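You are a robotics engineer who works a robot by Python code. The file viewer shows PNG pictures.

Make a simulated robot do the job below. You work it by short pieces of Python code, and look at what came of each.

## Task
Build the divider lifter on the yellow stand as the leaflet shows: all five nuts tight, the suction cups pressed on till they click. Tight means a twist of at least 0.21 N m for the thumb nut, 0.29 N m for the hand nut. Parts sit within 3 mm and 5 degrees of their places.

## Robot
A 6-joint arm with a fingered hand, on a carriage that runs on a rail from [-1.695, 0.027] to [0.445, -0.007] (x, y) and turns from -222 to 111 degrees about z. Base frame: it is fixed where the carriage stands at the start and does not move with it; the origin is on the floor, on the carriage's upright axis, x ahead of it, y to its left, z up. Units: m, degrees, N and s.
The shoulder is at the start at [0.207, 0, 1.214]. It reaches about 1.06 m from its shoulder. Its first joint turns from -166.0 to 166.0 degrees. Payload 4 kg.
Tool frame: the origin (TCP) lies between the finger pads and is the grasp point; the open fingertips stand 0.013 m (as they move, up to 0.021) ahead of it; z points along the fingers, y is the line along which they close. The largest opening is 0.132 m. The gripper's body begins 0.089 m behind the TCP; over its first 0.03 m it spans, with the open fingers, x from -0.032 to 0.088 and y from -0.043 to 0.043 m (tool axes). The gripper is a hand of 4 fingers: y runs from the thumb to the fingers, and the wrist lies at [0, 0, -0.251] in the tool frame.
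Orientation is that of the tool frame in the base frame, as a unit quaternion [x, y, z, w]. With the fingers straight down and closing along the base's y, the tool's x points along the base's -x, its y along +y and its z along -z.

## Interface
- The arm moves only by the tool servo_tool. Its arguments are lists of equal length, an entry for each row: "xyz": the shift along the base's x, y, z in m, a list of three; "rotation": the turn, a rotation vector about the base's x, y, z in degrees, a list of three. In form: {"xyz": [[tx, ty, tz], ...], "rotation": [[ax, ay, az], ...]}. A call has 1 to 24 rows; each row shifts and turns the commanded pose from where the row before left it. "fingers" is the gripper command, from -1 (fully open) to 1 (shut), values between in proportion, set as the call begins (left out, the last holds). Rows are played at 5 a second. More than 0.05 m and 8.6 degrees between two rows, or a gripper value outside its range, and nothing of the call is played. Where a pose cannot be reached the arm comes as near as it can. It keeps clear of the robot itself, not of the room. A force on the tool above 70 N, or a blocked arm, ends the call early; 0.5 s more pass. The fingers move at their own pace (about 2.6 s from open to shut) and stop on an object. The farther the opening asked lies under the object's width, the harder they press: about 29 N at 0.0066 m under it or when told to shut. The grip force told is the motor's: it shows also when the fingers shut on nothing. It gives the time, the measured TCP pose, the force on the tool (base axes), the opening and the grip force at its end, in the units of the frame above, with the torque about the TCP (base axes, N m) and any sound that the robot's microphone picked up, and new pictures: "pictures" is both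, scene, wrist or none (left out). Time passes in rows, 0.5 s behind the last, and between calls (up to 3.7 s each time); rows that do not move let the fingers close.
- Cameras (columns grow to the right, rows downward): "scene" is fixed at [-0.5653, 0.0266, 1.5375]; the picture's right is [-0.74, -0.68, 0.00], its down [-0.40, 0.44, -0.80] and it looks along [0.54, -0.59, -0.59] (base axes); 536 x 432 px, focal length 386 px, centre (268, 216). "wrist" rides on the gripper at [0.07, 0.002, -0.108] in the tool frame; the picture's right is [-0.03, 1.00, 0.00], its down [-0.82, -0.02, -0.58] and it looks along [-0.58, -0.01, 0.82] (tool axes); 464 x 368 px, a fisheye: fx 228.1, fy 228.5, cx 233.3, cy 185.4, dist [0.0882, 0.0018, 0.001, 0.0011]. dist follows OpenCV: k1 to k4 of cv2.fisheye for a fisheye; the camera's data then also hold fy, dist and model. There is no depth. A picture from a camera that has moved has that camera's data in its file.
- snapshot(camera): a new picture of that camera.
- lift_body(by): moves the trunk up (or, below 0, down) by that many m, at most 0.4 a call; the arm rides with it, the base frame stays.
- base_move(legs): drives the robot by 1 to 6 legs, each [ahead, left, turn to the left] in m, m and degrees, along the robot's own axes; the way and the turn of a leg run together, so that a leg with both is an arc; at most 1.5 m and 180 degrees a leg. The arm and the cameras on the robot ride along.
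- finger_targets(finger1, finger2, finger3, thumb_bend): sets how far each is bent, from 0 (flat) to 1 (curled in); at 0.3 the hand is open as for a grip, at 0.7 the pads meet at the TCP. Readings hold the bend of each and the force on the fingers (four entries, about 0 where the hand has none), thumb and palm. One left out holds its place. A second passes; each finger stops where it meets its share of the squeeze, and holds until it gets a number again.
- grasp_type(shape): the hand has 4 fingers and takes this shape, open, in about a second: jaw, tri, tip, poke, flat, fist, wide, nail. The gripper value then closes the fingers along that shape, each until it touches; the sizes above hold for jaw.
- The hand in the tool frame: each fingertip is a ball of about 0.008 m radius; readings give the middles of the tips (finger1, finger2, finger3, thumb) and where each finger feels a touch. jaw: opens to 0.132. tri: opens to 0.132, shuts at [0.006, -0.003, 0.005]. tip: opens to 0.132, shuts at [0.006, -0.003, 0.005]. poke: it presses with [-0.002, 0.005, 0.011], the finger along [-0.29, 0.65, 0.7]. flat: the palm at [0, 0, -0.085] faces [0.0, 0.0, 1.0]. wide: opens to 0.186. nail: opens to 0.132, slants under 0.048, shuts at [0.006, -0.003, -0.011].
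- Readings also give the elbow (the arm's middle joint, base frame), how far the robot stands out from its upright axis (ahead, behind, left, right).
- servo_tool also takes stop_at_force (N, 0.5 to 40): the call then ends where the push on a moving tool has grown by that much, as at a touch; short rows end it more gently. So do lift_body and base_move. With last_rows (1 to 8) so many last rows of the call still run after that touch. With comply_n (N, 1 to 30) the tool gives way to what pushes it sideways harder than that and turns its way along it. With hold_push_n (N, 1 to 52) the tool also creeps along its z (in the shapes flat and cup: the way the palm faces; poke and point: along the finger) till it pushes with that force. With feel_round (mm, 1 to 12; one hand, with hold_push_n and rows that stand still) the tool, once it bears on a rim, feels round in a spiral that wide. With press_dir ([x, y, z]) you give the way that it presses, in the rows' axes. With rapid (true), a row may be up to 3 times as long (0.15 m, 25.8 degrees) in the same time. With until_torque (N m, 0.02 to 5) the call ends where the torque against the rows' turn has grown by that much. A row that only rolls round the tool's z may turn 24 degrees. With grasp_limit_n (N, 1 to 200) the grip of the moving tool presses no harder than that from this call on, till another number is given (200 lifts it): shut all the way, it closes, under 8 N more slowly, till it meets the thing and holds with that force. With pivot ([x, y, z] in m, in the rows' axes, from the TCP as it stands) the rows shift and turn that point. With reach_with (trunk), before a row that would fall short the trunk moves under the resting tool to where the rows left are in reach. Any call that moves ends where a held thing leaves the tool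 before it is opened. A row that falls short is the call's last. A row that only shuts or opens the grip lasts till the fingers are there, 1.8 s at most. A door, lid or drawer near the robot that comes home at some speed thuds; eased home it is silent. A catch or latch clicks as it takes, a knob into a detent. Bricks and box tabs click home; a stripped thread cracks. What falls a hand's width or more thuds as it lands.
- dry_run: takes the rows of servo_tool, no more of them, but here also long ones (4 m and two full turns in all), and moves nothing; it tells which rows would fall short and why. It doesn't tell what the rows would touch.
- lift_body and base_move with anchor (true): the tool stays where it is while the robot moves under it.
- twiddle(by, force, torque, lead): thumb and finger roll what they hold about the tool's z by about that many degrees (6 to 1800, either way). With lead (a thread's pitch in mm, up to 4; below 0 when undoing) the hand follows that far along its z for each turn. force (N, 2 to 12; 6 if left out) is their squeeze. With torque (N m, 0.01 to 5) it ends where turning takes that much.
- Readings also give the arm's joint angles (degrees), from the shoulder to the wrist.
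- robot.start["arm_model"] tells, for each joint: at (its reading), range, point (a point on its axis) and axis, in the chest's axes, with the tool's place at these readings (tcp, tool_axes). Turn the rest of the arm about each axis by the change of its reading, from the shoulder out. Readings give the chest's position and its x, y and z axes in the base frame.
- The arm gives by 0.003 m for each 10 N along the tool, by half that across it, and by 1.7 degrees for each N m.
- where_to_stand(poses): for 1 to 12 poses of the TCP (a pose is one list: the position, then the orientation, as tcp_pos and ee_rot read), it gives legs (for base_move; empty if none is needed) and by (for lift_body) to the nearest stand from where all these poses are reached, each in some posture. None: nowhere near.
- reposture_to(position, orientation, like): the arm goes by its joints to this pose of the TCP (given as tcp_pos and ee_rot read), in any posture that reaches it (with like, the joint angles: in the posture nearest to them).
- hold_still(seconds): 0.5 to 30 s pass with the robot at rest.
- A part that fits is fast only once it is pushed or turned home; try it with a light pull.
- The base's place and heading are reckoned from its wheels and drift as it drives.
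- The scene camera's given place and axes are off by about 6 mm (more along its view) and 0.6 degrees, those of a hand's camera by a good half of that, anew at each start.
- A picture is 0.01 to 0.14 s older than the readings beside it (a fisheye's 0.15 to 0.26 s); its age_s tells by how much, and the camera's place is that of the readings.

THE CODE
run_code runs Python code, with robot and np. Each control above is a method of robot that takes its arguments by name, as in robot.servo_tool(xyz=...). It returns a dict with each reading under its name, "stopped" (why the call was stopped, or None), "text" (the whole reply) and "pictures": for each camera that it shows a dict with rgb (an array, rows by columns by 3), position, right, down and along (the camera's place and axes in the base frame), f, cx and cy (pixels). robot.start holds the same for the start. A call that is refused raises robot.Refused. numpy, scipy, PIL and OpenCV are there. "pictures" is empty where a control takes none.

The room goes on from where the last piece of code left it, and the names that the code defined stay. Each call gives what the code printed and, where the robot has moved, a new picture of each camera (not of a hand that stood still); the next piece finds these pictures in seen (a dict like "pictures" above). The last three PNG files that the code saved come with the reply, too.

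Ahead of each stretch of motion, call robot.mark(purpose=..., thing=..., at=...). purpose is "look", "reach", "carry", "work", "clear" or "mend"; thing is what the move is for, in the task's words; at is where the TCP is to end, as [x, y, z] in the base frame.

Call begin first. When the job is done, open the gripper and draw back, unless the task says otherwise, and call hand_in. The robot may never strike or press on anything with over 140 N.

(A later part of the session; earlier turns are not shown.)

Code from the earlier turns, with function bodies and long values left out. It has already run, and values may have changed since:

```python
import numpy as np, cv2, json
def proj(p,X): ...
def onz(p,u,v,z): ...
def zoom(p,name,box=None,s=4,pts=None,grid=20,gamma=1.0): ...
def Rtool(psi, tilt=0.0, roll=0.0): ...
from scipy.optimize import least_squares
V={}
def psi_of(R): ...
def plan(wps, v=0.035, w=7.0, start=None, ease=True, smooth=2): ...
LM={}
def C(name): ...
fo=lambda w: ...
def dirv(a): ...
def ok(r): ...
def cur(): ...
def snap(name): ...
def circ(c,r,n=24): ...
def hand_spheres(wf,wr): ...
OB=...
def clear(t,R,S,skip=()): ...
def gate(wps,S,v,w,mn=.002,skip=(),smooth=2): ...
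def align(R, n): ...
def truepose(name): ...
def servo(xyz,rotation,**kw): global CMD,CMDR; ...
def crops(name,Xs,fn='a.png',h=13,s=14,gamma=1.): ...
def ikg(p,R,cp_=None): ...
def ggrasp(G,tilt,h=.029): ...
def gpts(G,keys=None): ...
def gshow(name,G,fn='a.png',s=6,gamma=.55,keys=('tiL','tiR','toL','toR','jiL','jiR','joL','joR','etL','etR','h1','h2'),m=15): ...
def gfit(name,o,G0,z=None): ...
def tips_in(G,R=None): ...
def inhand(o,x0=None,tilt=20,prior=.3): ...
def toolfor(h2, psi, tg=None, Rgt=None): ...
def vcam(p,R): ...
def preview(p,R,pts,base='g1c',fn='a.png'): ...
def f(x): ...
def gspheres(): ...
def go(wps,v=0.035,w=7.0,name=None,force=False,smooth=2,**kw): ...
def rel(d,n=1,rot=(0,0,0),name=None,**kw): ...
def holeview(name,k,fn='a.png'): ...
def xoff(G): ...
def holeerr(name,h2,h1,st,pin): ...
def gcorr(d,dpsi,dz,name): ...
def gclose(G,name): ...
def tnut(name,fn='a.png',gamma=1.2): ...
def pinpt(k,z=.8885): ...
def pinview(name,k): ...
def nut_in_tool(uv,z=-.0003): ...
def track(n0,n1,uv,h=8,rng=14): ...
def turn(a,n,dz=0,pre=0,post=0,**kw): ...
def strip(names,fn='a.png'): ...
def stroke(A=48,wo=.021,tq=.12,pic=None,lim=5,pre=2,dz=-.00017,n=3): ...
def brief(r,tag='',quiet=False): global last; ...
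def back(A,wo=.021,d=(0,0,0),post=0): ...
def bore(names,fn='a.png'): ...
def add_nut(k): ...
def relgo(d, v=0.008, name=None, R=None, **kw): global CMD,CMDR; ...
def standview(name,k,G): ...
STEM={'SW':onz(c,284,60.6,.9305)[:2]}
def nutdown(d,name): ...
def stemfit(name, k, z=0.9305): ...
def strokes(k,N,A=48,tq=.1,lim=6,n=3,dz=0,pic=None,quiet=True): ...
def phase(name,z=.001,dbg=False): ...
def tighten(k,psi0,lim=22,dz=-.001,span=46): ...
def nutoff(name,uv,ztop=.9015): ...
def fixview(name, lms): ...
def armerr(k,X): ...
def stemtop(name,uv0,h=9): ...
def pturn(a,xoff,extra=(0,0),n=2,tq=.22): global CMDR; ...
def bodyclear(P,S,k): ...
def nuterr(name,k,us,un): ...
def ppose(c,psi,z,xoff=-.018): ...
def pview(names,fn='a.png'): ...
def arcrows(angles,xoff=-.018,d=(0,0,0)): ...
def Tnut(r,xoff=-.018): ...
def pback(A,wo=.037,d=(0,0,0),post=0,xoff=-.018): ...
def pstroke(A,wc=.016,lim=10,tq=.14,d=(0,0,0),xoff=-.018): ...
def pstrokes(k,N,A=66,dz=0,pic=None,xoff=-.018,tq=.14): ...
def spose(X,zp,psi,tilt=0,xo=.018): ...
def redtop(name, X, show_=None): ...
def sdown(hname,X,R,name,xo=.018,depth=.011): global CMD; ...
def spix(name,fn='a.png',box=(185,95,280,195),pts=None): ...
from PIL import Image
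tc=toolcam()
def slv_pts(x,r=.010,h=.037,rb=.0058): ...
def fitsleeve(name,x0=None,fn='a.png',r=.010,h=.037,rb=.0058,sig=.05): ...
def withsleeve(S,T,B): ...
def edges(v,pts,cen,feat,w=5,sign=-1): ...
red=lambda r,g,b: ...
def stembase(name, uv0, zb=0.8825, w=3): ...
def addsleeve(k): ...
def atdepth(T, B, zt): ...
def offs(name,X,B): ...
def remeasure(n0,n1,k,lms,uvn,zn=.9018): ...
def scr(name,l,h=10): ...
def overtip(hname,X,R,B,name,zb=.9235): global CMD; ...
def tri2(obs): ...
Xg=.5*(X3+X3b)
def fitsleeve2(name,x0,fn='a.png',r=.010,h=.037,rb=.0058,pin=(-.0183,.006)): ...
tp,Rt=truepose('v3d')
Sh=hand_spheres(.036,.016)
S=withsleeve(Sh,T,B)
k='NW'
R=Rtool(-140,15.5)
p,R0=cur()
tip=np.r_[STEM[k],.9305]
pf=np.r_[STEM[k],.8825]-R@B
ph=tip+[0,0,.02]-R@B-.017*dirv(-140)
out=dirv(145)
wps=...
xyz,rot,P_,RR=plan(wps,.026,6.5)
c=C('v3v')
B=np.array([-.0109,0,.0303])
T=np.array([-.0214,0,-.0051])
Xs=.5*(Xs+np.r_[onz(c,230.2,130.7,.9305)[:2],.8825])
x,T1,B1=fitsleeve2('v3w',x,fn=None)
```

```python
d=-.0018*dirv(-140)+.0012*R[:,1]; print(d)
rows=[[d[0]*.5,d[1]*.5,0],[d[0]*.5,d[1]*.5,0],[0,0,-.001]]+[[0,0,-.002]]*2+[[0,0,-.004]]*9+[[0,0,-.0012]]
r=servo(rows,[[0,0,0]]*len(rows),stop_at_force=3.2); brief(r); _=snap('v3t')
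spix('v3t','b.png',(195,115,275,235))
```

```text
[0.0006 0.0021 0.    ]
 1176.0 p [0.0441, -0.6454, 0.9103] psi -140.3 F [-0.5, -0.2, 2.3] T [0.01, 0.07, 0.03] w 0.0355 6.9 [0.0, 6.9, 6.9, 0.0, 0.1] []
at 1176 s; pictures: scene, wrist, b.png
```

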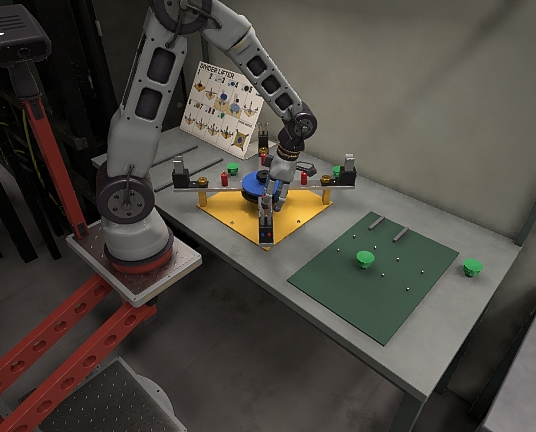

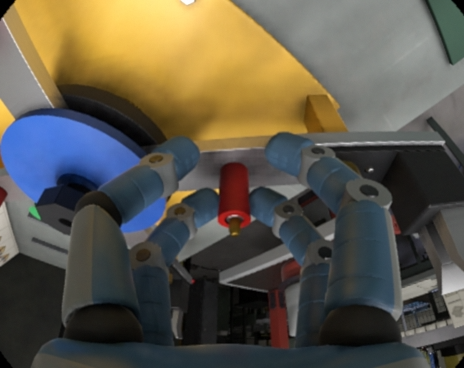

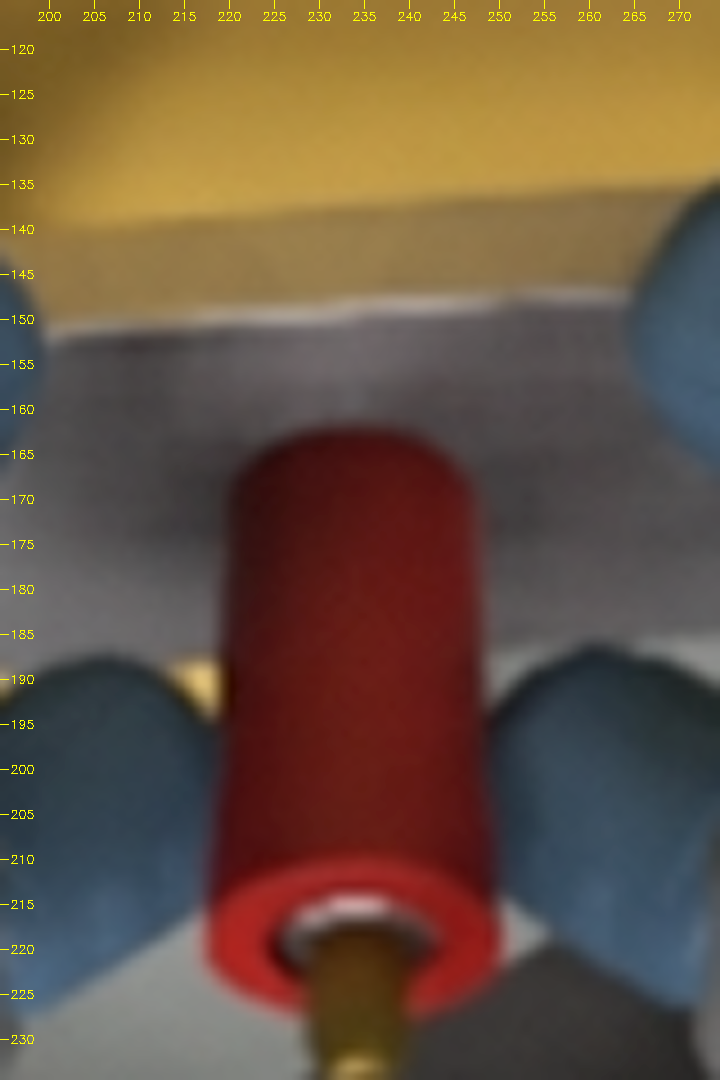

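```python
addsleeve('NW')
CUP={'cup1':np.array([.3615,-.7846,.8375]),'cup2':np.array([.061,-1.025,.8375]),'cup3':np.array([-.2513,-.6865,.841]),'cup4':np.array([-.467,-.852,.8375])}
crops('v1h',[CUP['cup3']-[0,0,.018]],'a.png',h=28,s=12,gamma=.8)
crops('v4u',[CUP['cup1']-[0,0,.018]],'b.png',h=36,s=10,gamma=.8)
best=[]
for n,v in V.items():
    if isinstance(v,dict) and v.get('model')=='fisheye':
        for cn in ('cup3','cup4','cup2'):
            d=CUP[cn]-np.array(v['position']); q=proj(v,CUP[cn])
            if 20<q[0]<444 and 15<q[1]<330: best.append((round(float(np.linalg.norm(d)),3),cn,n,q.round().tolist()))
for cn in ('cup3','cup4','cup2'): print(sorted([b for b in best if b[1]==cn])[:6])
```

```text
[[237.0, 304.4]]
[[34.8, 77.6]]
[(0.253, 'cup3', 't4m', [264.0, 139.0]), (0.266, 'cup3', 'v2c', [303.0, 317.0]), (0.266, 'cup3', 'v2g', [303.0, 317.0]), (0.276, 'cup3', 'g4g', [402.0, 308.0]), (0.277, 'cup3', 'g4c', [404.0, 308.0]), (0.282, 'cup3', 'v2h', [301.0, 290.0])]
[(0.194, 'cup4', 'g3c', [87.0, 220.0]), (0.196, 'cup4', 'g3g', [87.0, 219.0]), (0.251, 'cup4', 'g3h', [123.0, 165.0]), (0.383, 'cup4', 'g4h', [148.0, 305.0]), (0.429, 'cup4', 't4m', [391.0, 226.0]), (0.468, 'cup4', 'v2c', [443.0, 309.0])]
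[(0.259, 'cup2', 'g2s', [394.0, 137.0]), (0.26, 'cup2', 't2_t', [410.0, 155.0]), (0.26, 'cup2', 't2_u', [410.0, 154.0]), (0.27, 'cup2', 't2_50', [396.0, 177.0]), (0.273, 'cup2', 'g2q', [382.0, 129.0]), (0.277, 'cup2', 'g2p', [380.0, 128.0])]
at 1176 s; pictures: a.png, b.png
```

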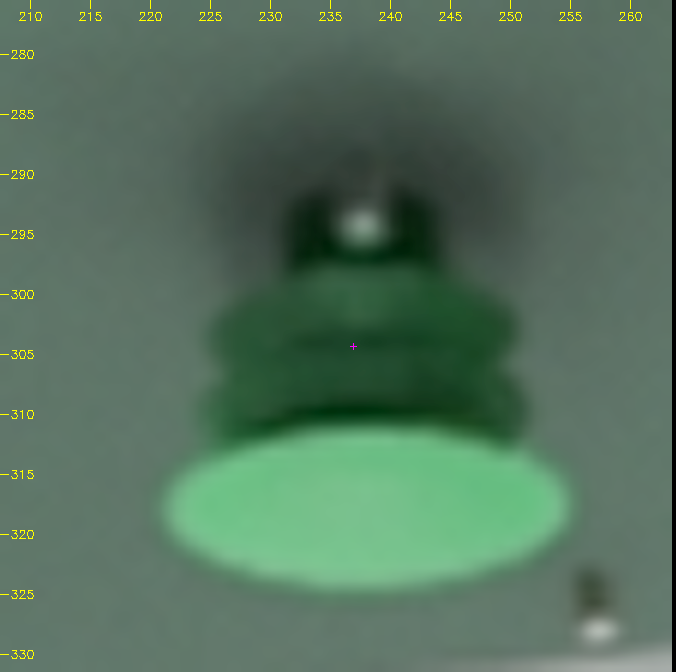

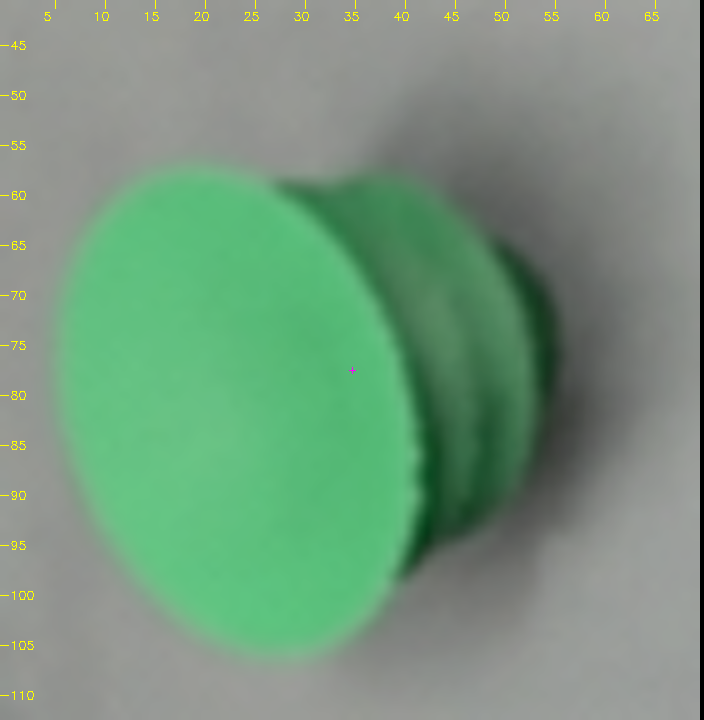

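```python
ks=list(V.keys()); print(ks[:80])
gr=lambda r,g,b: 100*(g-.5*(r+b))/(r+g+b+30)
sc=[]
for n,v in V.items():
    if isinstance(v,dict) and v.get('model')=='fisheye':
        a=v['rgb'][140:230,190:280].astype(float); sc.append((round(float((gr(a[...,0],a[...,1],a[...,2])>12).mean()),2),n))
print(sorted(sc)[-8:])
n=sorted(sc)[-1][1]; zoom(V[n],'a.png',(140,110,330,270),5,grid=10,gamma=.8)
```

```text
['w1', 'leaf', 'b4h', 'w0', 'b4g', 'b4r', 'b4g2', 'b4l', 'S', 'h1', 'h2', 'h3', 'b3g', 'b3l', 'h4', 'h5', 'b2g', 'b2l', 'h6', 'h7', 'c1h', 'c1g', 'c1c', 'c1p', 'tip0', 's1h', 's1i', 's1g', 's1c', 's1o', 's1p', 's1q', 's1r', 'b1g', 'b1l', 'h8', 'h9', 'm0', 'm1', 'd1', 'd2', 'd3', 'd4', 'd5', 'd6', 'd7', 'd8', 'd9', 'd10', 'd11', 'd12', 'd13', 'd14', 'd15', 'n1', 'n2', 'n3', 'n4', 'n5', 'n6', 'n7', 'n8', 'n9', 'n10', 'n11', 'g1h', 'g1g', 'g1c', 'g1m', 'g1m2', 'g1m3', 'g1p', 'g1s', 'g2h', 'g2g', 'g2c', 'g2p', 'g2q', 'g2s', 'g3h']
[(0.0, 'v4w'), (0.0, 'w0'), (0.0, 'w1'), (0.11, 'm1'), (0.27, 'c1h'), (0.52, 'c1g'), (0.53, 'c1c'), (0.63, 'c1p')]
at 1176 s; pictures: a.png
```

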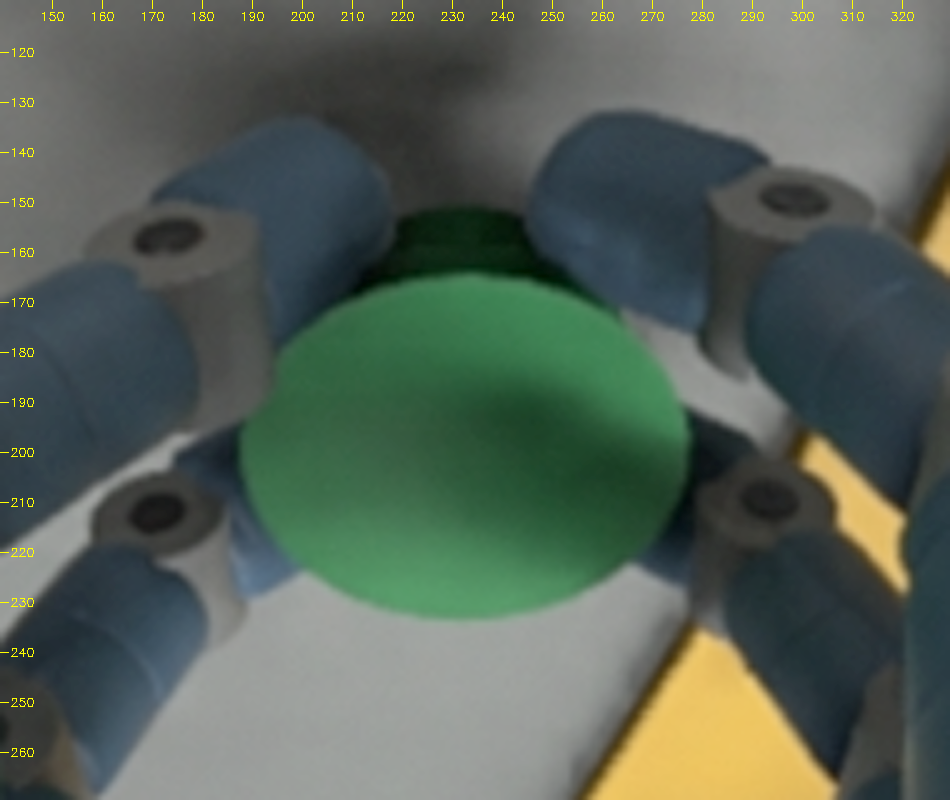

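```python
ims=[]
for n in ('c1h','c1g','c1c'):
    zoom(V[n],'a.png',(170,100,300,250),4,grid=10,gamma=.6); ims.append(np.array(Image.open('a.png'))); print(n,truepose(n)[0])
Image.fromarray(np.hstack(ims)).save('a.png')
crops('g3g',[CUP['cup4']-[0,0,.018]],'b.png',h=40,s=9,gamma=.7)
crops('v2c',[CUP['cup4']-[0,0,.018]],'c.png',h=25,s=12,gamma=.7)
```

```text
c1h [ 0.1125 -0.6228  0.8849]
c1g [ 0.1107 -0.6228  0.8345]
c1c [ 0.111  -0.6232  0.8347]
[[95.0, 211.2]]
[[437.6, 303.7]]
at 1176 s; pictures: a.png, b.png, c.png
```

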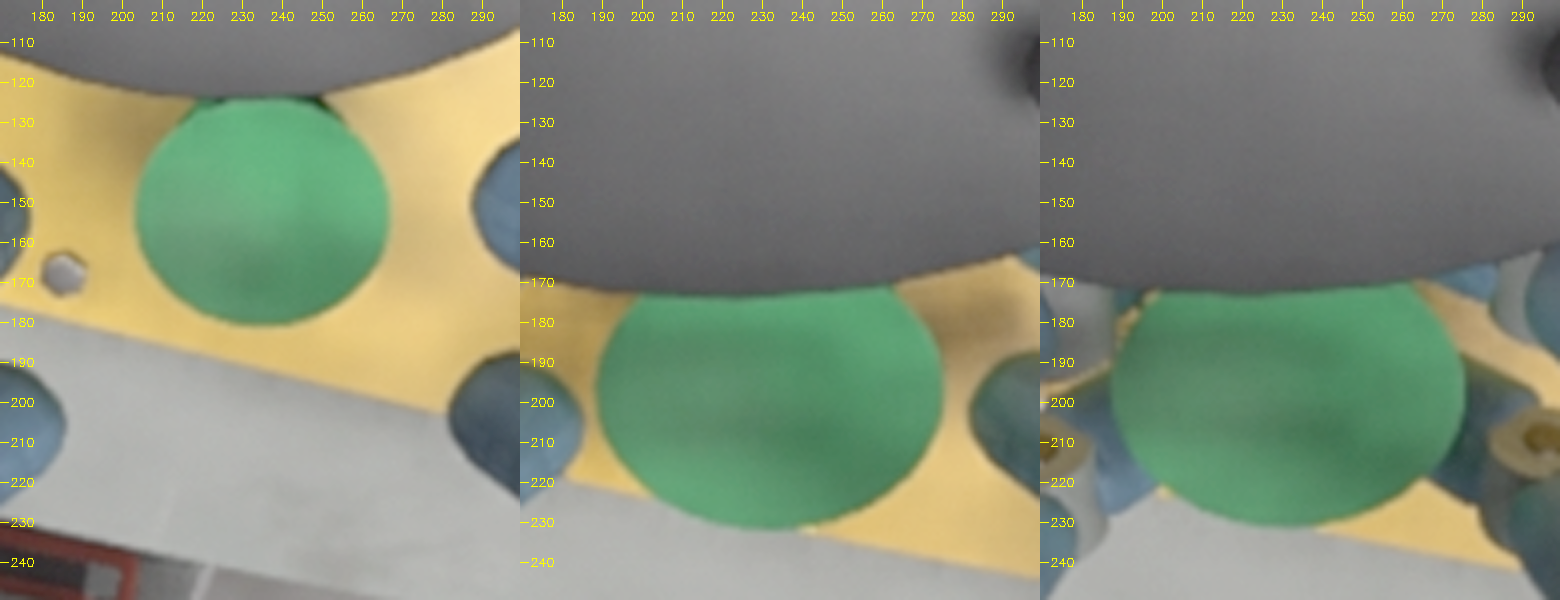

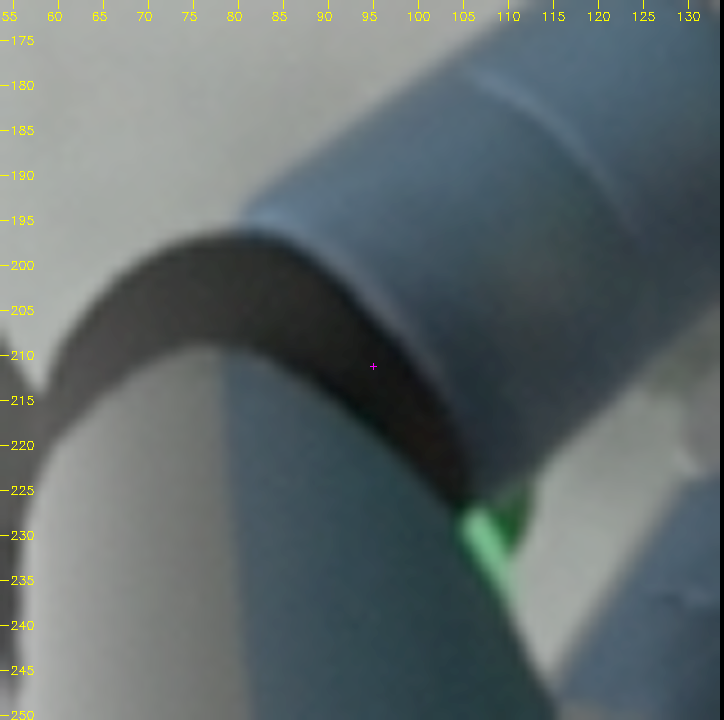

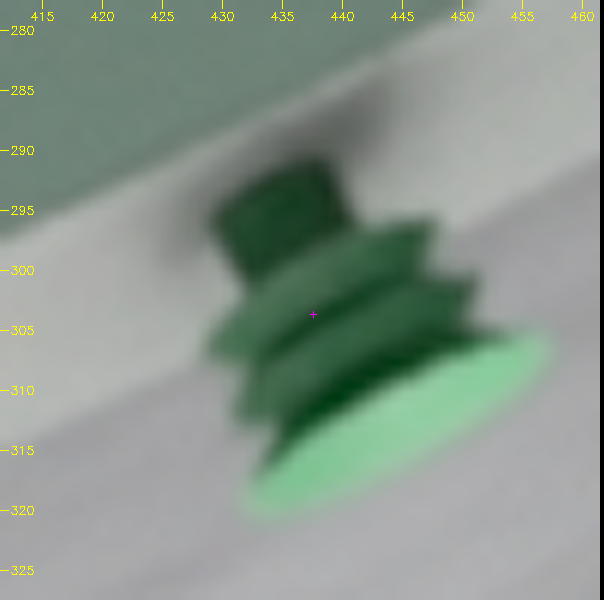

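```python
p,R0=cur(); Xc=CUP['cup3'].copy(); Rg=Rtool(-140)
pg=Xc-[0,0,.0115]; hov=pg+[0,0,.042]-.004*Rg[:,0]
wps=[(p+[0,0,.02]+.012*dirv(-140),R0),(np.r_[-.02,-.69,.955],Rtool(-140,12)),(np.r_[-.17,-.69,.93],Rtool(-140,3)),(hov+[.012,0,.02],Rg),(hov,Rg)]
gate(wps,hand_spheres(.06,.06),.03,6,mn=.003)
robot.mark(purpose='clear',thing='red sleeve',at=[round(float(v),4) for v in wps[1][0]])
r=turn(0,1,fingers=fo(.036),grasp_limit_n=12); brief(r); print(r['shape'],r['fingertips'])
assert max(r['finger forces'])<.6
robot.mark(purpose='reach',thing='suction cup',at=[round(float(v),4) for v in pg])
CMD=None
r=ok(go(wps,v=.03,w=6,name='u3h',fingers=fo(.06)))
zoom(V['u3h'],'a.png',(170,90,300,220),6,pts=proj(C('u3h'),circ(Xc,.023,12)),grid=10,gamma=.8)
```

```text
clearance 0.0202 tnNW row 0 of 14
 1177.5 p [0.044, -0.6454, 0.9098] psi -140.3 F [-0.1, 0.1, 0.8] T [-0.02, 0.01, 0.01] w 0.0366 0.1 [0.0, 0.1, 0.0, 0.0, 0.0] []
tip [[0.0182, 0.0269, 0.0053], [-0.0175, 0.0261, 0.0066], [-0.0179, -0.0245, 0.006], [0.0183, -0.026, 0.005]]
1180.9 [-0.2493, -0.6837, 0.8693] [0.9, -0.2, -0.6] [-0.01, 0.0, 0.02] 0.0599 0.0 psi -139.76 z [-0.004  0.005] q [50.2, 37.7, 0.0, 96.4, -0.5, 45.9, 90.8] m-cmd [-0.7  0.2 -1.5]
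   | mean force: [0.01, 0.04, -0.19]
   err mm [-1.1  0.2 -2.2]
at 1181 s; pictures: scene, wrist, a.png
```

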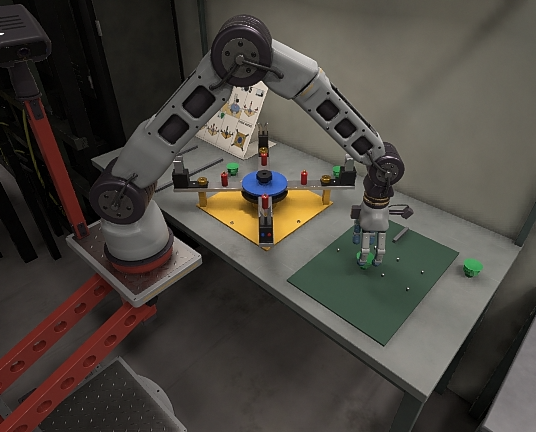

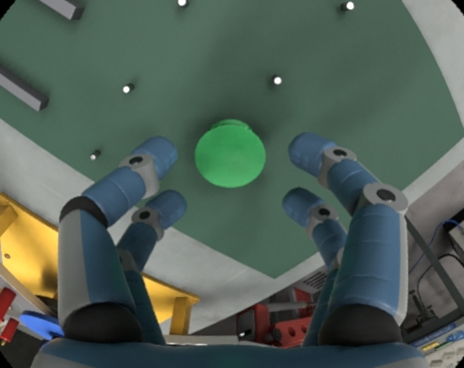

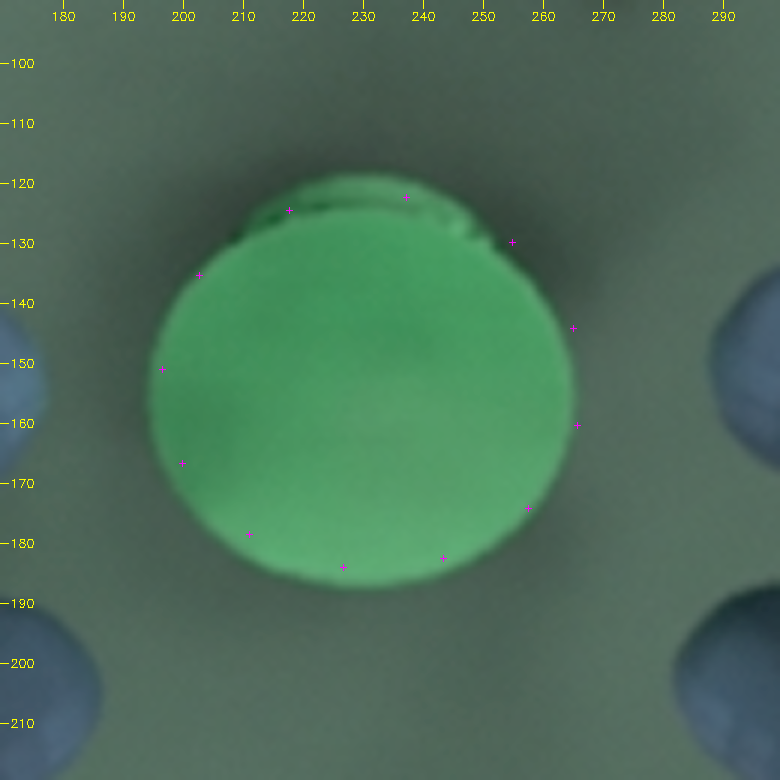

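```python
def cuptop(name,X,fn=None,ang=None,w0=6):
    c=C(name); v=V[name]; F=lambda r,g,b: g-.5*(r+b); rr=.023; psi=psi_of(truepose(name)[1])
    a=np.radians(psi+(np.arange(0,360,12) if ang is None else np.array(ang)))
    for w in (w0,3,2):
        pts=proj(c,X+rr*np.c_[np.cos(a),np.sin(a),0*a]); e=edges(v,pts,proj(c,X),F,w=w,sign=-1)
        P=np.array([onz(c,*u_,X[2]) for u_ in e])
        s=least_squares(lambda y:(np.linalg.norm(P[:,:2]-y[:2],axis=1)-y[2])/.0002,np.r_[X[:2],rr],x_scale=.001,loss='cauchy'); X=np.r_[s.x[:2],X[2]]; rr=s.x[2]
    print(name,'cup top',np.round(X,4),'r %.4f'%rr,'med res mm %.2f'%(.2*np.median(np.abs(s.fun))))
    q=proj(c,X)
    if fn: zoom(v,fn,(q[0]-60,q[1]-65,q[0]+60,q[1]+50),6,pts=np.vstack([e,q]),grid=10,gamma=.8)
    return X,rr
Xc,rr=cuptop('u3h',Xc)
tp,_=truepose('u3h'); d=Xc-[0,0,.0115]-tp; print(d)
p,_=cur(); CMD=p+.5*(CMD-p)
r=ok(go([(p+d*[1,1,.4],Rg),(p+d,Rg)],v=.009,name='u3g'))
Xc2,rr=cuptop('u3g',Xc,'a.png'); tp,Rt=truepose('u3g'); e=Rt.T@(Xc2-tp); print('top in tool',np.round(e*1e3,1))
```

```text
u3h cup top [-0.249  -0.6862  0.841 ] r 0.0234 med res mm 0.09
[-0.0001 -0.0026 -0.0404]
1182.8 [-0.2499, -0.6861, 0.8304] [-0.1, -0.2, -0.4] [-0.03, 0.01, 0.01] 0.0599 0.0 psi -139.76 z [-0.004  0.005] q [50.0, 41.3, 0.0, 97.0, -0.6, 41.6, 91.0] m-cmd [-0.5  0.1  0.8]
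   | mean force: [-0.36, 0.4, 0.0]
   err mm [-0.5  0.2  1.5]
u3g cup top [-0.2481 -0.6851  0.841 ] r 0.0239 med res mm 0.09
top in tool [ -1.5  -0.2 -10.6]
at 1183 s; pictures: scene, wrist, a.png
```

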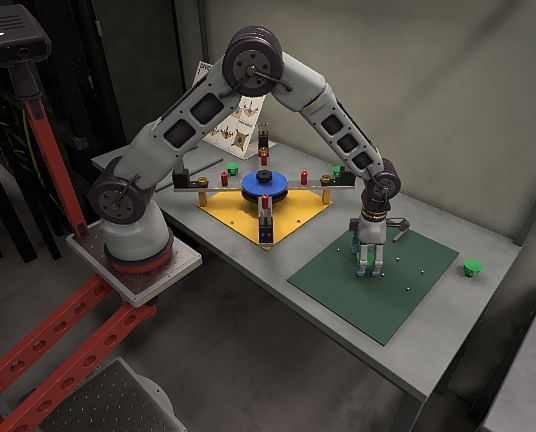

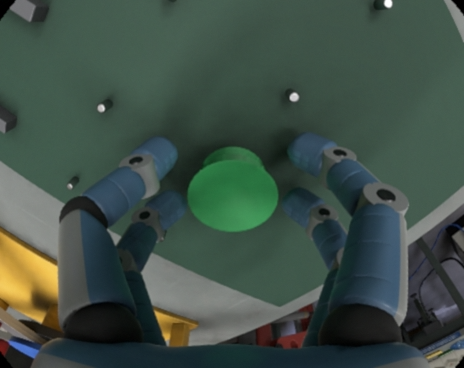

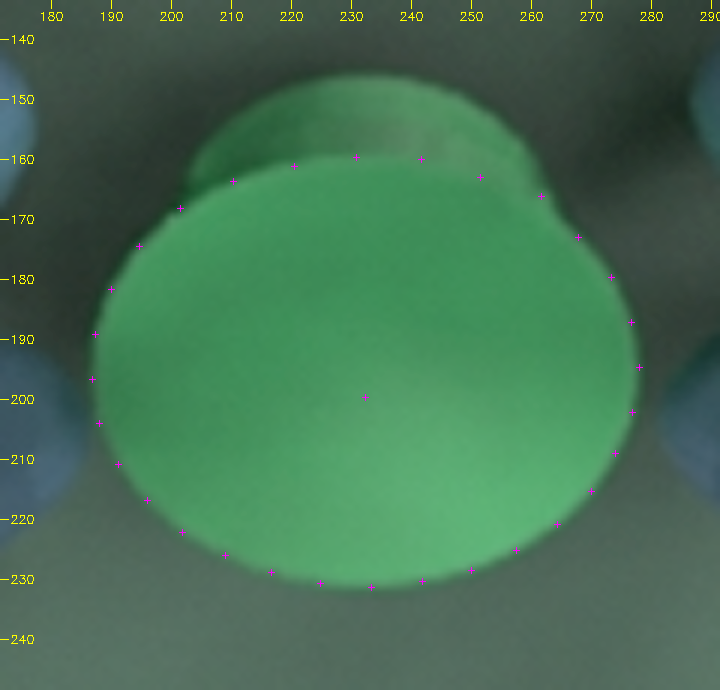

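```python
r=servo([[0,0,0]]*6,[[0,0,0]]*6,fingers=1,grasp_limit_n=18); brief(r); print(r['fingertips'],r['touch'])
_=snap('u3c'); Xc3,rr=cuptop('u3c',Xc2,'a.png'); tp,Rt=truepose('u3c'); e=Rt.T@(Xc3-tp); print('top in tool',np.round(e*1e3,1))
```

```text
1185.4 p [-0.25, -0.6861, 0.8306] psi -139.8 F [-0.5, 0.3, 0.4] T [0.05, 0.0, -0.04] w 0.0198 18.5 [16.0, 14.5, 13.3, 0.0, 13.9] []
[[0.0178, 0.0169, 0.0044], [-0.0183, 0.0139, 0.0042], [-0.018, -0.0123, 0.0043], [0.0193, -0.0167, 0.0034]] [[0.0144, 0.014, 0.0027], [-0.0153, 0.0119, 0.0039], [-0.0146, -0.0097, 0.0043], [0.0159, -0.0129, 0.003]]
u3c cup top [-0.2474 -0.6842  0.841 ] r 0.0246 med res mm 0.14
top in tool [ -2.7   0.  -10.4]
at 1185 s; pictures: scene, wrist, a.png
```

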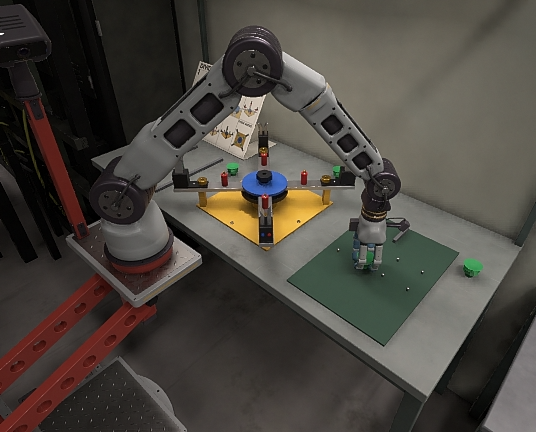

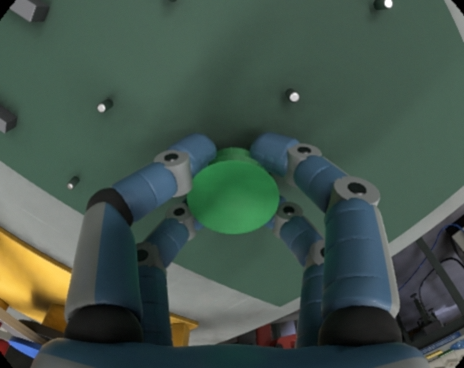

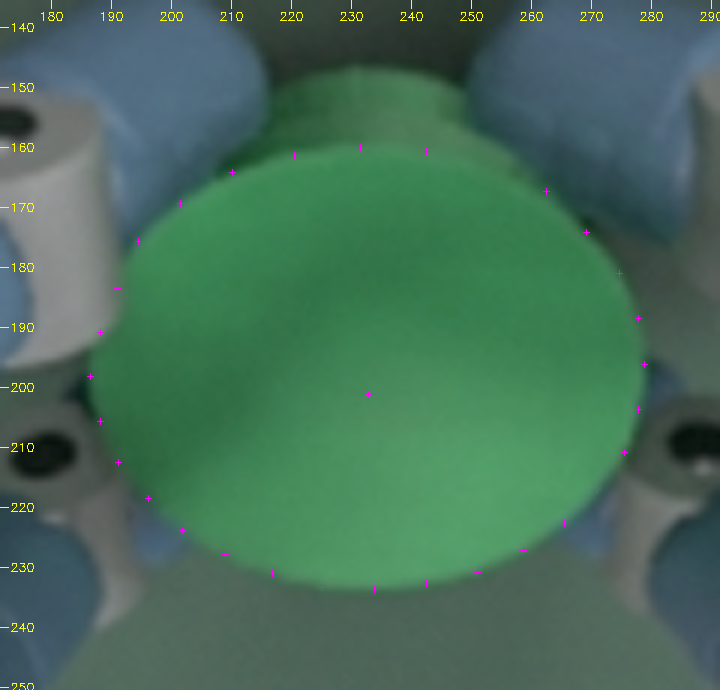

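```python
grn=lambda r,g,b: g-.5*(r+b)
def curvedist(e,Q,cq):
    out=[]
    for u in e:
        j=np.linalg.norm(Q-u,axis=1).argmin(); t=Q[(j+1)%len(Q)]-Q[j-1]; n=np.array([t[1],-t[0]])/np.linalg.norm(t); n*=np.sign(n@(Q[j]-cq)); out.append((u-Q[j])@n)
    return np.array(out)
RL=.0233; RID=[.018,.0195]
def fitcup(name,x0,fn='a.png',arc=24,free=False,hb=.037):
    v=V[name]; x=np.array(x0,float); A=np.arange(0,360,1.5); rid=list(RID)
    for w in (4,2.5,2):
        T,_,ring=slv_pts(x); ax=np.array([x[3],x[4],1]); ax/=np.linalg.norm(ax)
        e1=edges(v,proj(tc,ring(T,RL,np.r_[np.arange(90,271,9),-66,-56,-46,46,56,66,76])),proj(tc,T),grn,w=w,sign=-1)
        e2=edges(v,proj(tc,ring(T,RL,np.arange(-36,37,8))),proj(tc,T),lambda r,g,b:g,w=min(w,2.5),sign=-1); e1=np.vstack([e1,e2]) if len(e2) else e1
        c2=T+rid[1]*ax; e3=edges(v,proj(tc,ring(c2,rid[0],np.linspace(-arc,arc,11))),proj(tc,c2),grn,w=w,sign=-1)
        def f(y):
            T,_,ring=slv_pts(y); ax=np.array([y[3],y[4],1]); ax/=np.linalg.norm(ax); rr,hh=(y[5],y[6]) if free else rid; c2=T+hh*ax
            return np.r_[curvedist(e1,proj(tc,ring(T,RL,A)),proj(tc,T))/.25,curvedist(e3,proj(tc,ring(c2,rr,A)),proj(tc,c2))/.25,y[3:5]/.1]
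        s=least_squares(f,np.r_[x,rid] if free else x,x_scale=([.001]*3+[.03]*2+[.001]*2)[:7 if free else 5],loss='cauchy'); x=s.x[:5]
        if free: rid=list(s.x[5:])
    T=x[:3]; ax=np.array([x[3],x[4],1]); ax/=np.linalg.norm(ax); B=T+hb*ax
    print(name,'top',np.round(T*1e3,1),'neck',np.round(B*1e3,1),'tilt',np.round(np.degrees(x[3:5]),1),'ridge',np.round(rid,4),'med res px %.2f'%(.25*np.median(np.abs(s.fun))))
    if fn: zoom(v,fn,(175,125,295,245),7,pts=np.vstack([e1,e3]),grid=10,gamma=.8)
    return x,T,B,rid
x,T,B,rid=fitcup('u3g',[.0004,0,-.0129,0,0],arc=75,free=True,fn='b.png'); print(truepose('u3g')[1].T@[0,0,-1])
RID=rid
x,T,B,rid=fitcup('u3c',[.0013,0,-.0153,0,0])
```

```text
u3g top [  0.3  -0.1 -12.8] neck [ 0.1 -0.4 24.2] tilt [-0.3 -0.4] ridge [0.0193 0.0225] med res px 0.08
[ 0.0019 -0.0078  1.    ]
u3c top [  1.    0.1 -14.8] neck [ 0.2  0.  22.2] tilt [-1.3 -0.2] ridge [0.0193 0.0225] med res px 0.10
at 1185 s; pictures: b.png, a.png
```

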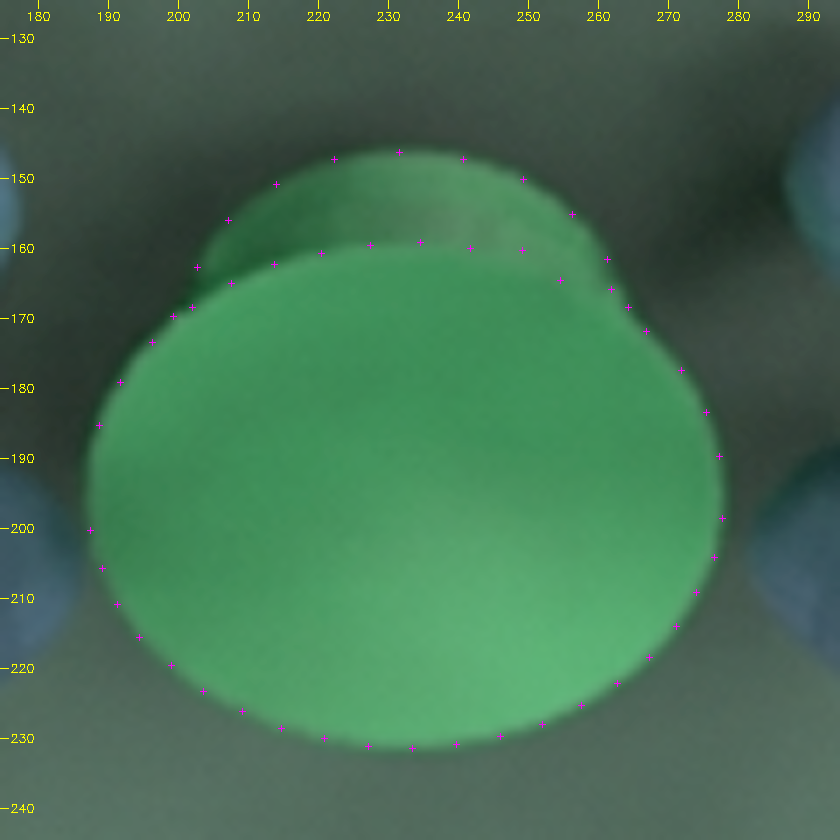

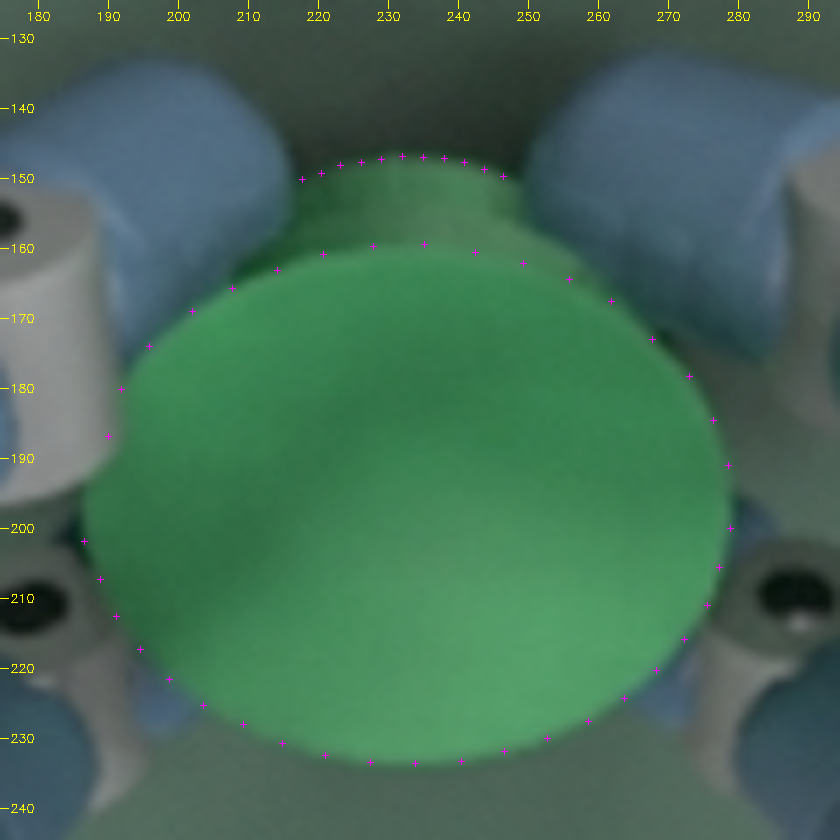

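```python
B=np.array([.0005,.0002,.023]); OB.pop('cup3',None)
def withcup(S): return np.vstack([S,[[0,0,.015,.009],[0,0,.004,.0195],[0,0,-.003,.0195]]])
S=withcup(hand_spheres(.018,.012))
k='NW'; R=Rtool(-140); p,R0=cur(); STEM['NW']=np.array([.057,-.6328]); tip=np.r_[STEM[k],.9305]; pf=np.r_[STEM[k],.9195]-R@B
ph=tip+[0,0,.018]-R@(B+[.012,0,0])
print(clear(pf,R,hand_spheres(.06,.06),('stem'+k,'slv'+k))[:3])
wps=[(p+[0,0,.035],R0),(np.r_[-.21,-.68,.93],R),(np.r_[-.05,-.655,.985],R),(ph+[-.035,-.008,.01],R),(ph,R)]
gate(wps,S,.03,6,mn=.004,skip=('table',))
robot.mark(purpose='carry',thing='suction cup to its stem',at=[round(float(v),4) for v in pf])
CMD=None
r=ok(go(wps,v=.03,w=6,name='u3v'))
x,T1,B1,_=fitcup('u3v',x,fn=None)
spix('u3v','b.png',(195,75,275,175),pts=np.array([proj(C('u3v'),X) for X in [tip,np.r_[STEM[k],.9195]]]))
```

```text
[(np.float64(0.0334), 'tnNW'), (np.float64(0.0373), 'disc'), (np.float64(0.0376), 'studNW')]
clearance 0.0184 stemNW row 14 of 15
1189.3 [0.0663, -0.6252, 0.9695] [-0.1, -0.2, -0.4] [0.01, 0.0, -0.02] 0.0195 18.0 psi -140.12 z [ 0.001 -0.004] q [22.8, 2.7, 0.0, 133.6, 0.1, 43.6, 118.2] m-cmd [-0.3 -0.2 -1.4]
   | mean force: [0.52, 0.09, -0.47]
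   | touch: [[0.0148, 0.014, 0.0039], [-0.014, 0.0112, 0.0041], [-0.015, -0.0104, 0.004], [0.0154, -0.0131, 0.0036]]
   err mm [-0.4 -0.3 -2. ]
u3v top [  0.4   0.1 -14.3] neck [-0.7  0.1 22.7] tilt [-1.7  0. ] ridge [0.0193 0.0225] med res px 0.18
at 1189 s; pictures: scene, wrist, b.png
```

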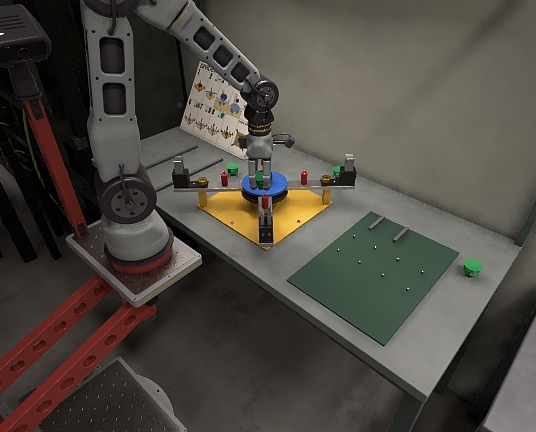

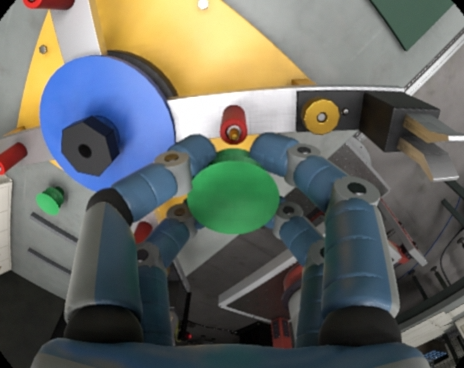

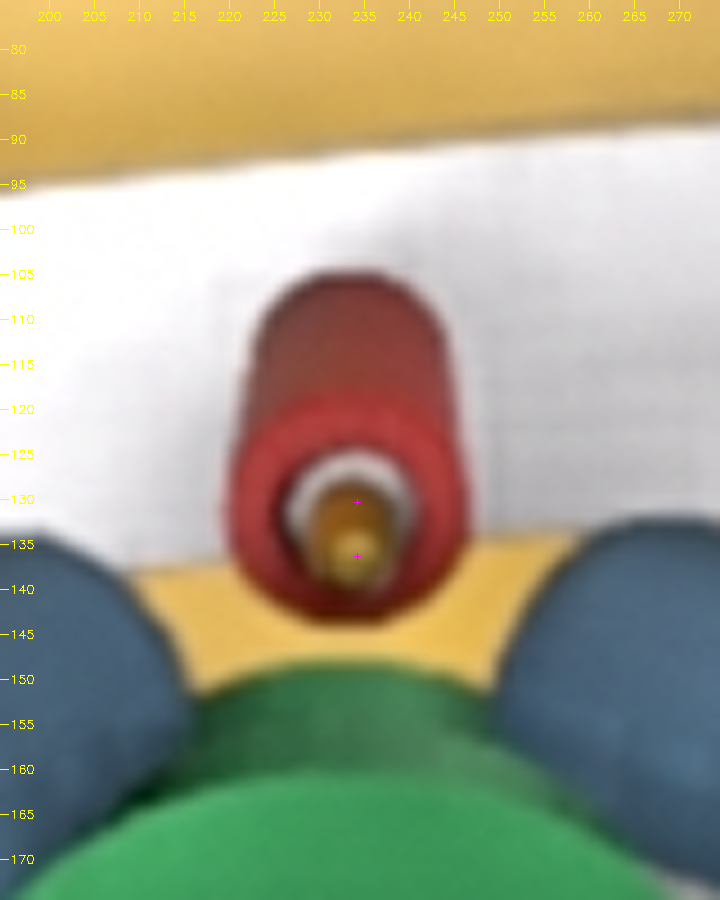

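```python
def slvfoot(name,X0,zb=.8825,w=4):
    tp,Rt=truepose(name); c=C(name); X=np.r_[X0[:2],zb]; psi=psi_of(Rt)
    for w_ in (w,3,2):
        a=np.radians(psi+np.arange(-72,73,9)); pts=proj(c,X+.01*np.c_[np.cos(a),np.sin(a),0*a])
        e=edges(V[name],pts,proj(c,X),lambda r,g,b:g,w=w_,sign=1); P=np.array([onz(c,*u,zb) for u in e])
        s=least_squares(lambda y:(np.linalg.norm(P[:,:2]-y[:2],axis=1)-.01)/.0002,X[:2],x_scale=.001,loss='cauchy'); X=np.r_[s.x[:2],zb]
    print(name,'sleeve foot',np.round(X,4),'med res mm %.2f'%(.2*np.median(np.abs(s.fun))),len(e)); return X
def cupover(hname,X,R,B,name,gap=.0025):
    global CMD
    tp,Rt=truepose(hname); p,R0=cur(); CMD=p+.5*(CMD-p); F0=slvfoot(hname,X)
    d=X+[0,0,gap]-R@B-tp; print('d',np.round(d,4))
    r=ok(go([(p+d*[1,1,.55],R),(p+d,R)],v=.005,name=name,smooth=1))
    F1=slvfoot(name,F0); X1=X+F1-F0; tp,Rt=truepose(name); e=X1-(tp+Rt@B); print('tip - neck, world mm',np.round(e*1e3,1),'tool',np.round(Rt.T@(e*[1,1,0])*1e3,1)); return X1,e
B=np.array([-.0002,.0001,.023])
Xt=onz(C('u3v'),233.8,136.6,.9305); print(Xt,onz(C('u3v'),233.6,131.5,.9195))
X1,e=cupover('u3v',Xt,R,B,'u3w')
spix('u3w','b.png',(195,95,275,175))
```

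```text
[ 0.0573 -0.6329  0.9305] [ 0.058  -0.6326  0.9195]
u3v sleeve foot [ 0.0584 -0.6328  0.8825] med res mm 0.08 17
d [-0.0101 -0.0076 -0.0143]
1191.4 [0.0566, -0.6331, 0.9564] [0.3, -0.5, 0.1] [-0.03, 0.01, 0.02] 0.0198 17.6 psi -140.12 z [ 0.001 -0.004] q [23.9, 5.6, 0.0, 132.8, 0.1, 41.6, 117.2] m-cmd [ 0.3 -0.4  0.9]
   | mean force: [0.15, 0.4, -0.17]
   | touch: [[0.0149, 0.0139, 0.0032], [-0.0141, 0.0106, 0.0042], [-0.0147, -0.0095, 0.0035], [0.0165, -0.0128, 0.0027]]
   err mm [ 0.4 -0.3  1.2]
u3w sleeve foot [ 0.0578 -0.6315  0.8825] med res mm 0.07 17
tip - neck, world mm [ 0.1  1.1 -2.6] tool [-0.8  0.8 -0. ]
at 1191 s; pictures: scene, wrist, b.png
```

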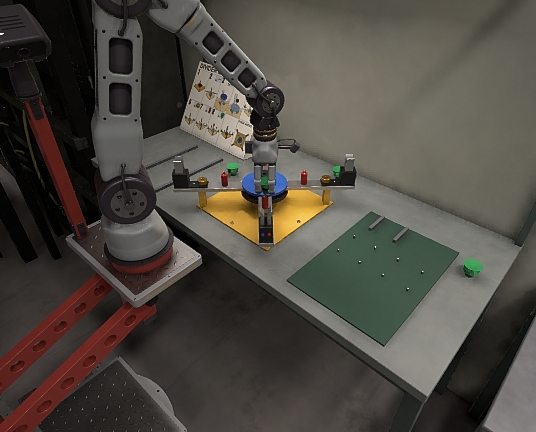

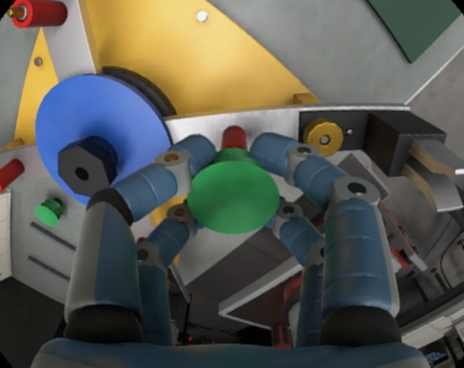

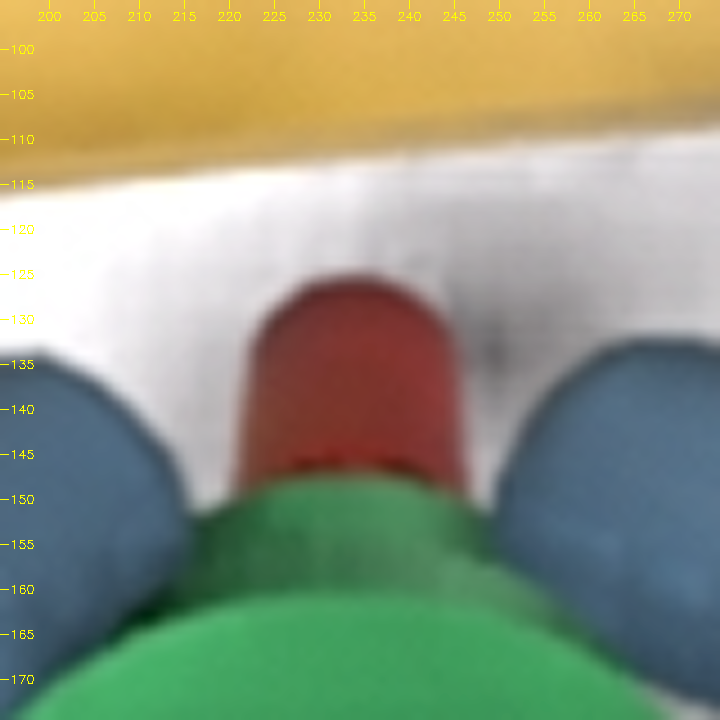

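```python
rows=[[e[0]*.8,e[1]*.8,-.0005],[0,0,-.001]]+[[0,0,-.002]]*7
r=servo(rows,[[0,0,0]]*len(rows),stop_at_force=4); brief(r); _=snap('u3s')
x,T1,B1,_=fitcup('u3s',x,fn=None); F1=slvfoot('u3s',X1); tp,Rt=truepose('u3s'); print('neck',tp+Rt@B, r['touch'])
spix('u3s','b.png',(195,95,275,175))
```

```text
1193.8 p [0.0581, -0.6318, 0.9434] psi -140.1 F [3.0, 0.7, -0.7] T [-0.01, 0.01, 0.03] w 0.0199 18.5 [18.8, 17.4, 17.5, 0.0, 18.6] ['heard: snap', "stopped in row 9: the force on the tool changed by as much as was asked; the commanded pose now lies on the row's line, as far along as the tool got"]
u3s top [  0.3  -0.2 -14.8] neck [ 0.1  0.1 22.2] tilt [-0.4  0.5] ridge [0.0193 0.0225] med res px 0.11
u3s sleeve foot [ 0.0581 -0.6326  0.8825] med res mm 0.06 17
neck [ 0.0585 -0.6317  0.9204] [[0.0152, 0.0127, 0.003], [-0.0141, 0.0106, 0.0044], [-0.0153, -0.0098, 0.0042], [0.0159, -0.0126, 0.003]]
at 1194 s; pictures: scene, wrist, b.png
```

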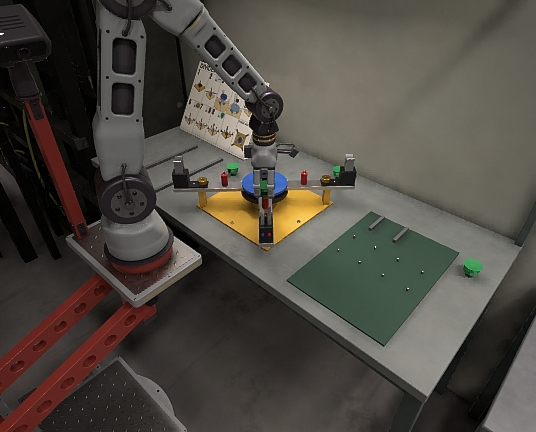

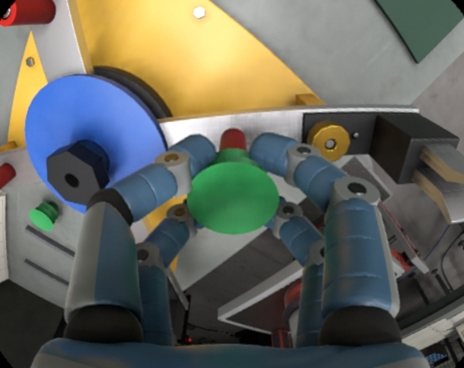

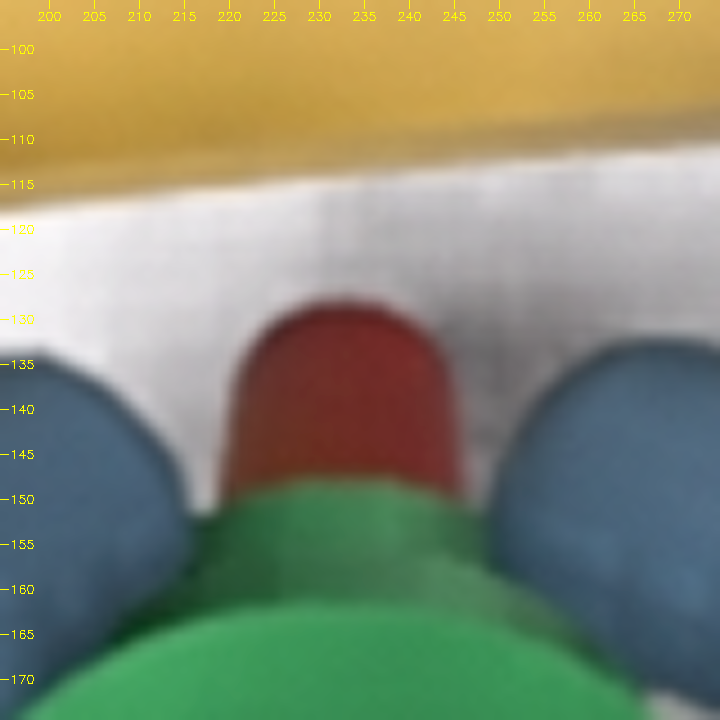

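```python
robot.mark(purpose='work',thing='suction cup, pressed home and tried with a light pull',at=[.0586,-.6317,.942])
r=servo([[.0005,.0001,-.0008],[0,0,-.0008],[0,0,-.0008],[0,0,0],[0,0,0]],[[0,0,0]]*5); brief(r); print(r['mean force']); _=snap('u3p')
x,T1,B1,_=fitcup('u3p',x,fn=None); F1=slvfoot('u3p',X1); tp,Rt=truepose('u3p'); print('top',tp+Rt@T1)
```

```text
1195.3 p [0.058, -0.6318, 0.943] psi -140.1 F [5.3, -0.5, 7.1] T [-0.05, 0.06, 0.02] w 0.0202 17.5 [18.8, 17.7, 18.3, 0.0, 19.2] []
[4.85, 0.26, 5.74]
u3p top [  0.3  -0.3 -15.2] neck [-0.1 -0.1 21.8] tilt [-0.5  0.4] ridge [0.0193 0.0225] med res px 0.09
u3p sleeve foot [ 0.058  -0.6327  0.8825] med res mm 0.06 17
top [ 0.0582 -0.6322  0.9581]
at 1195 s; pictures: scene, wrist
```

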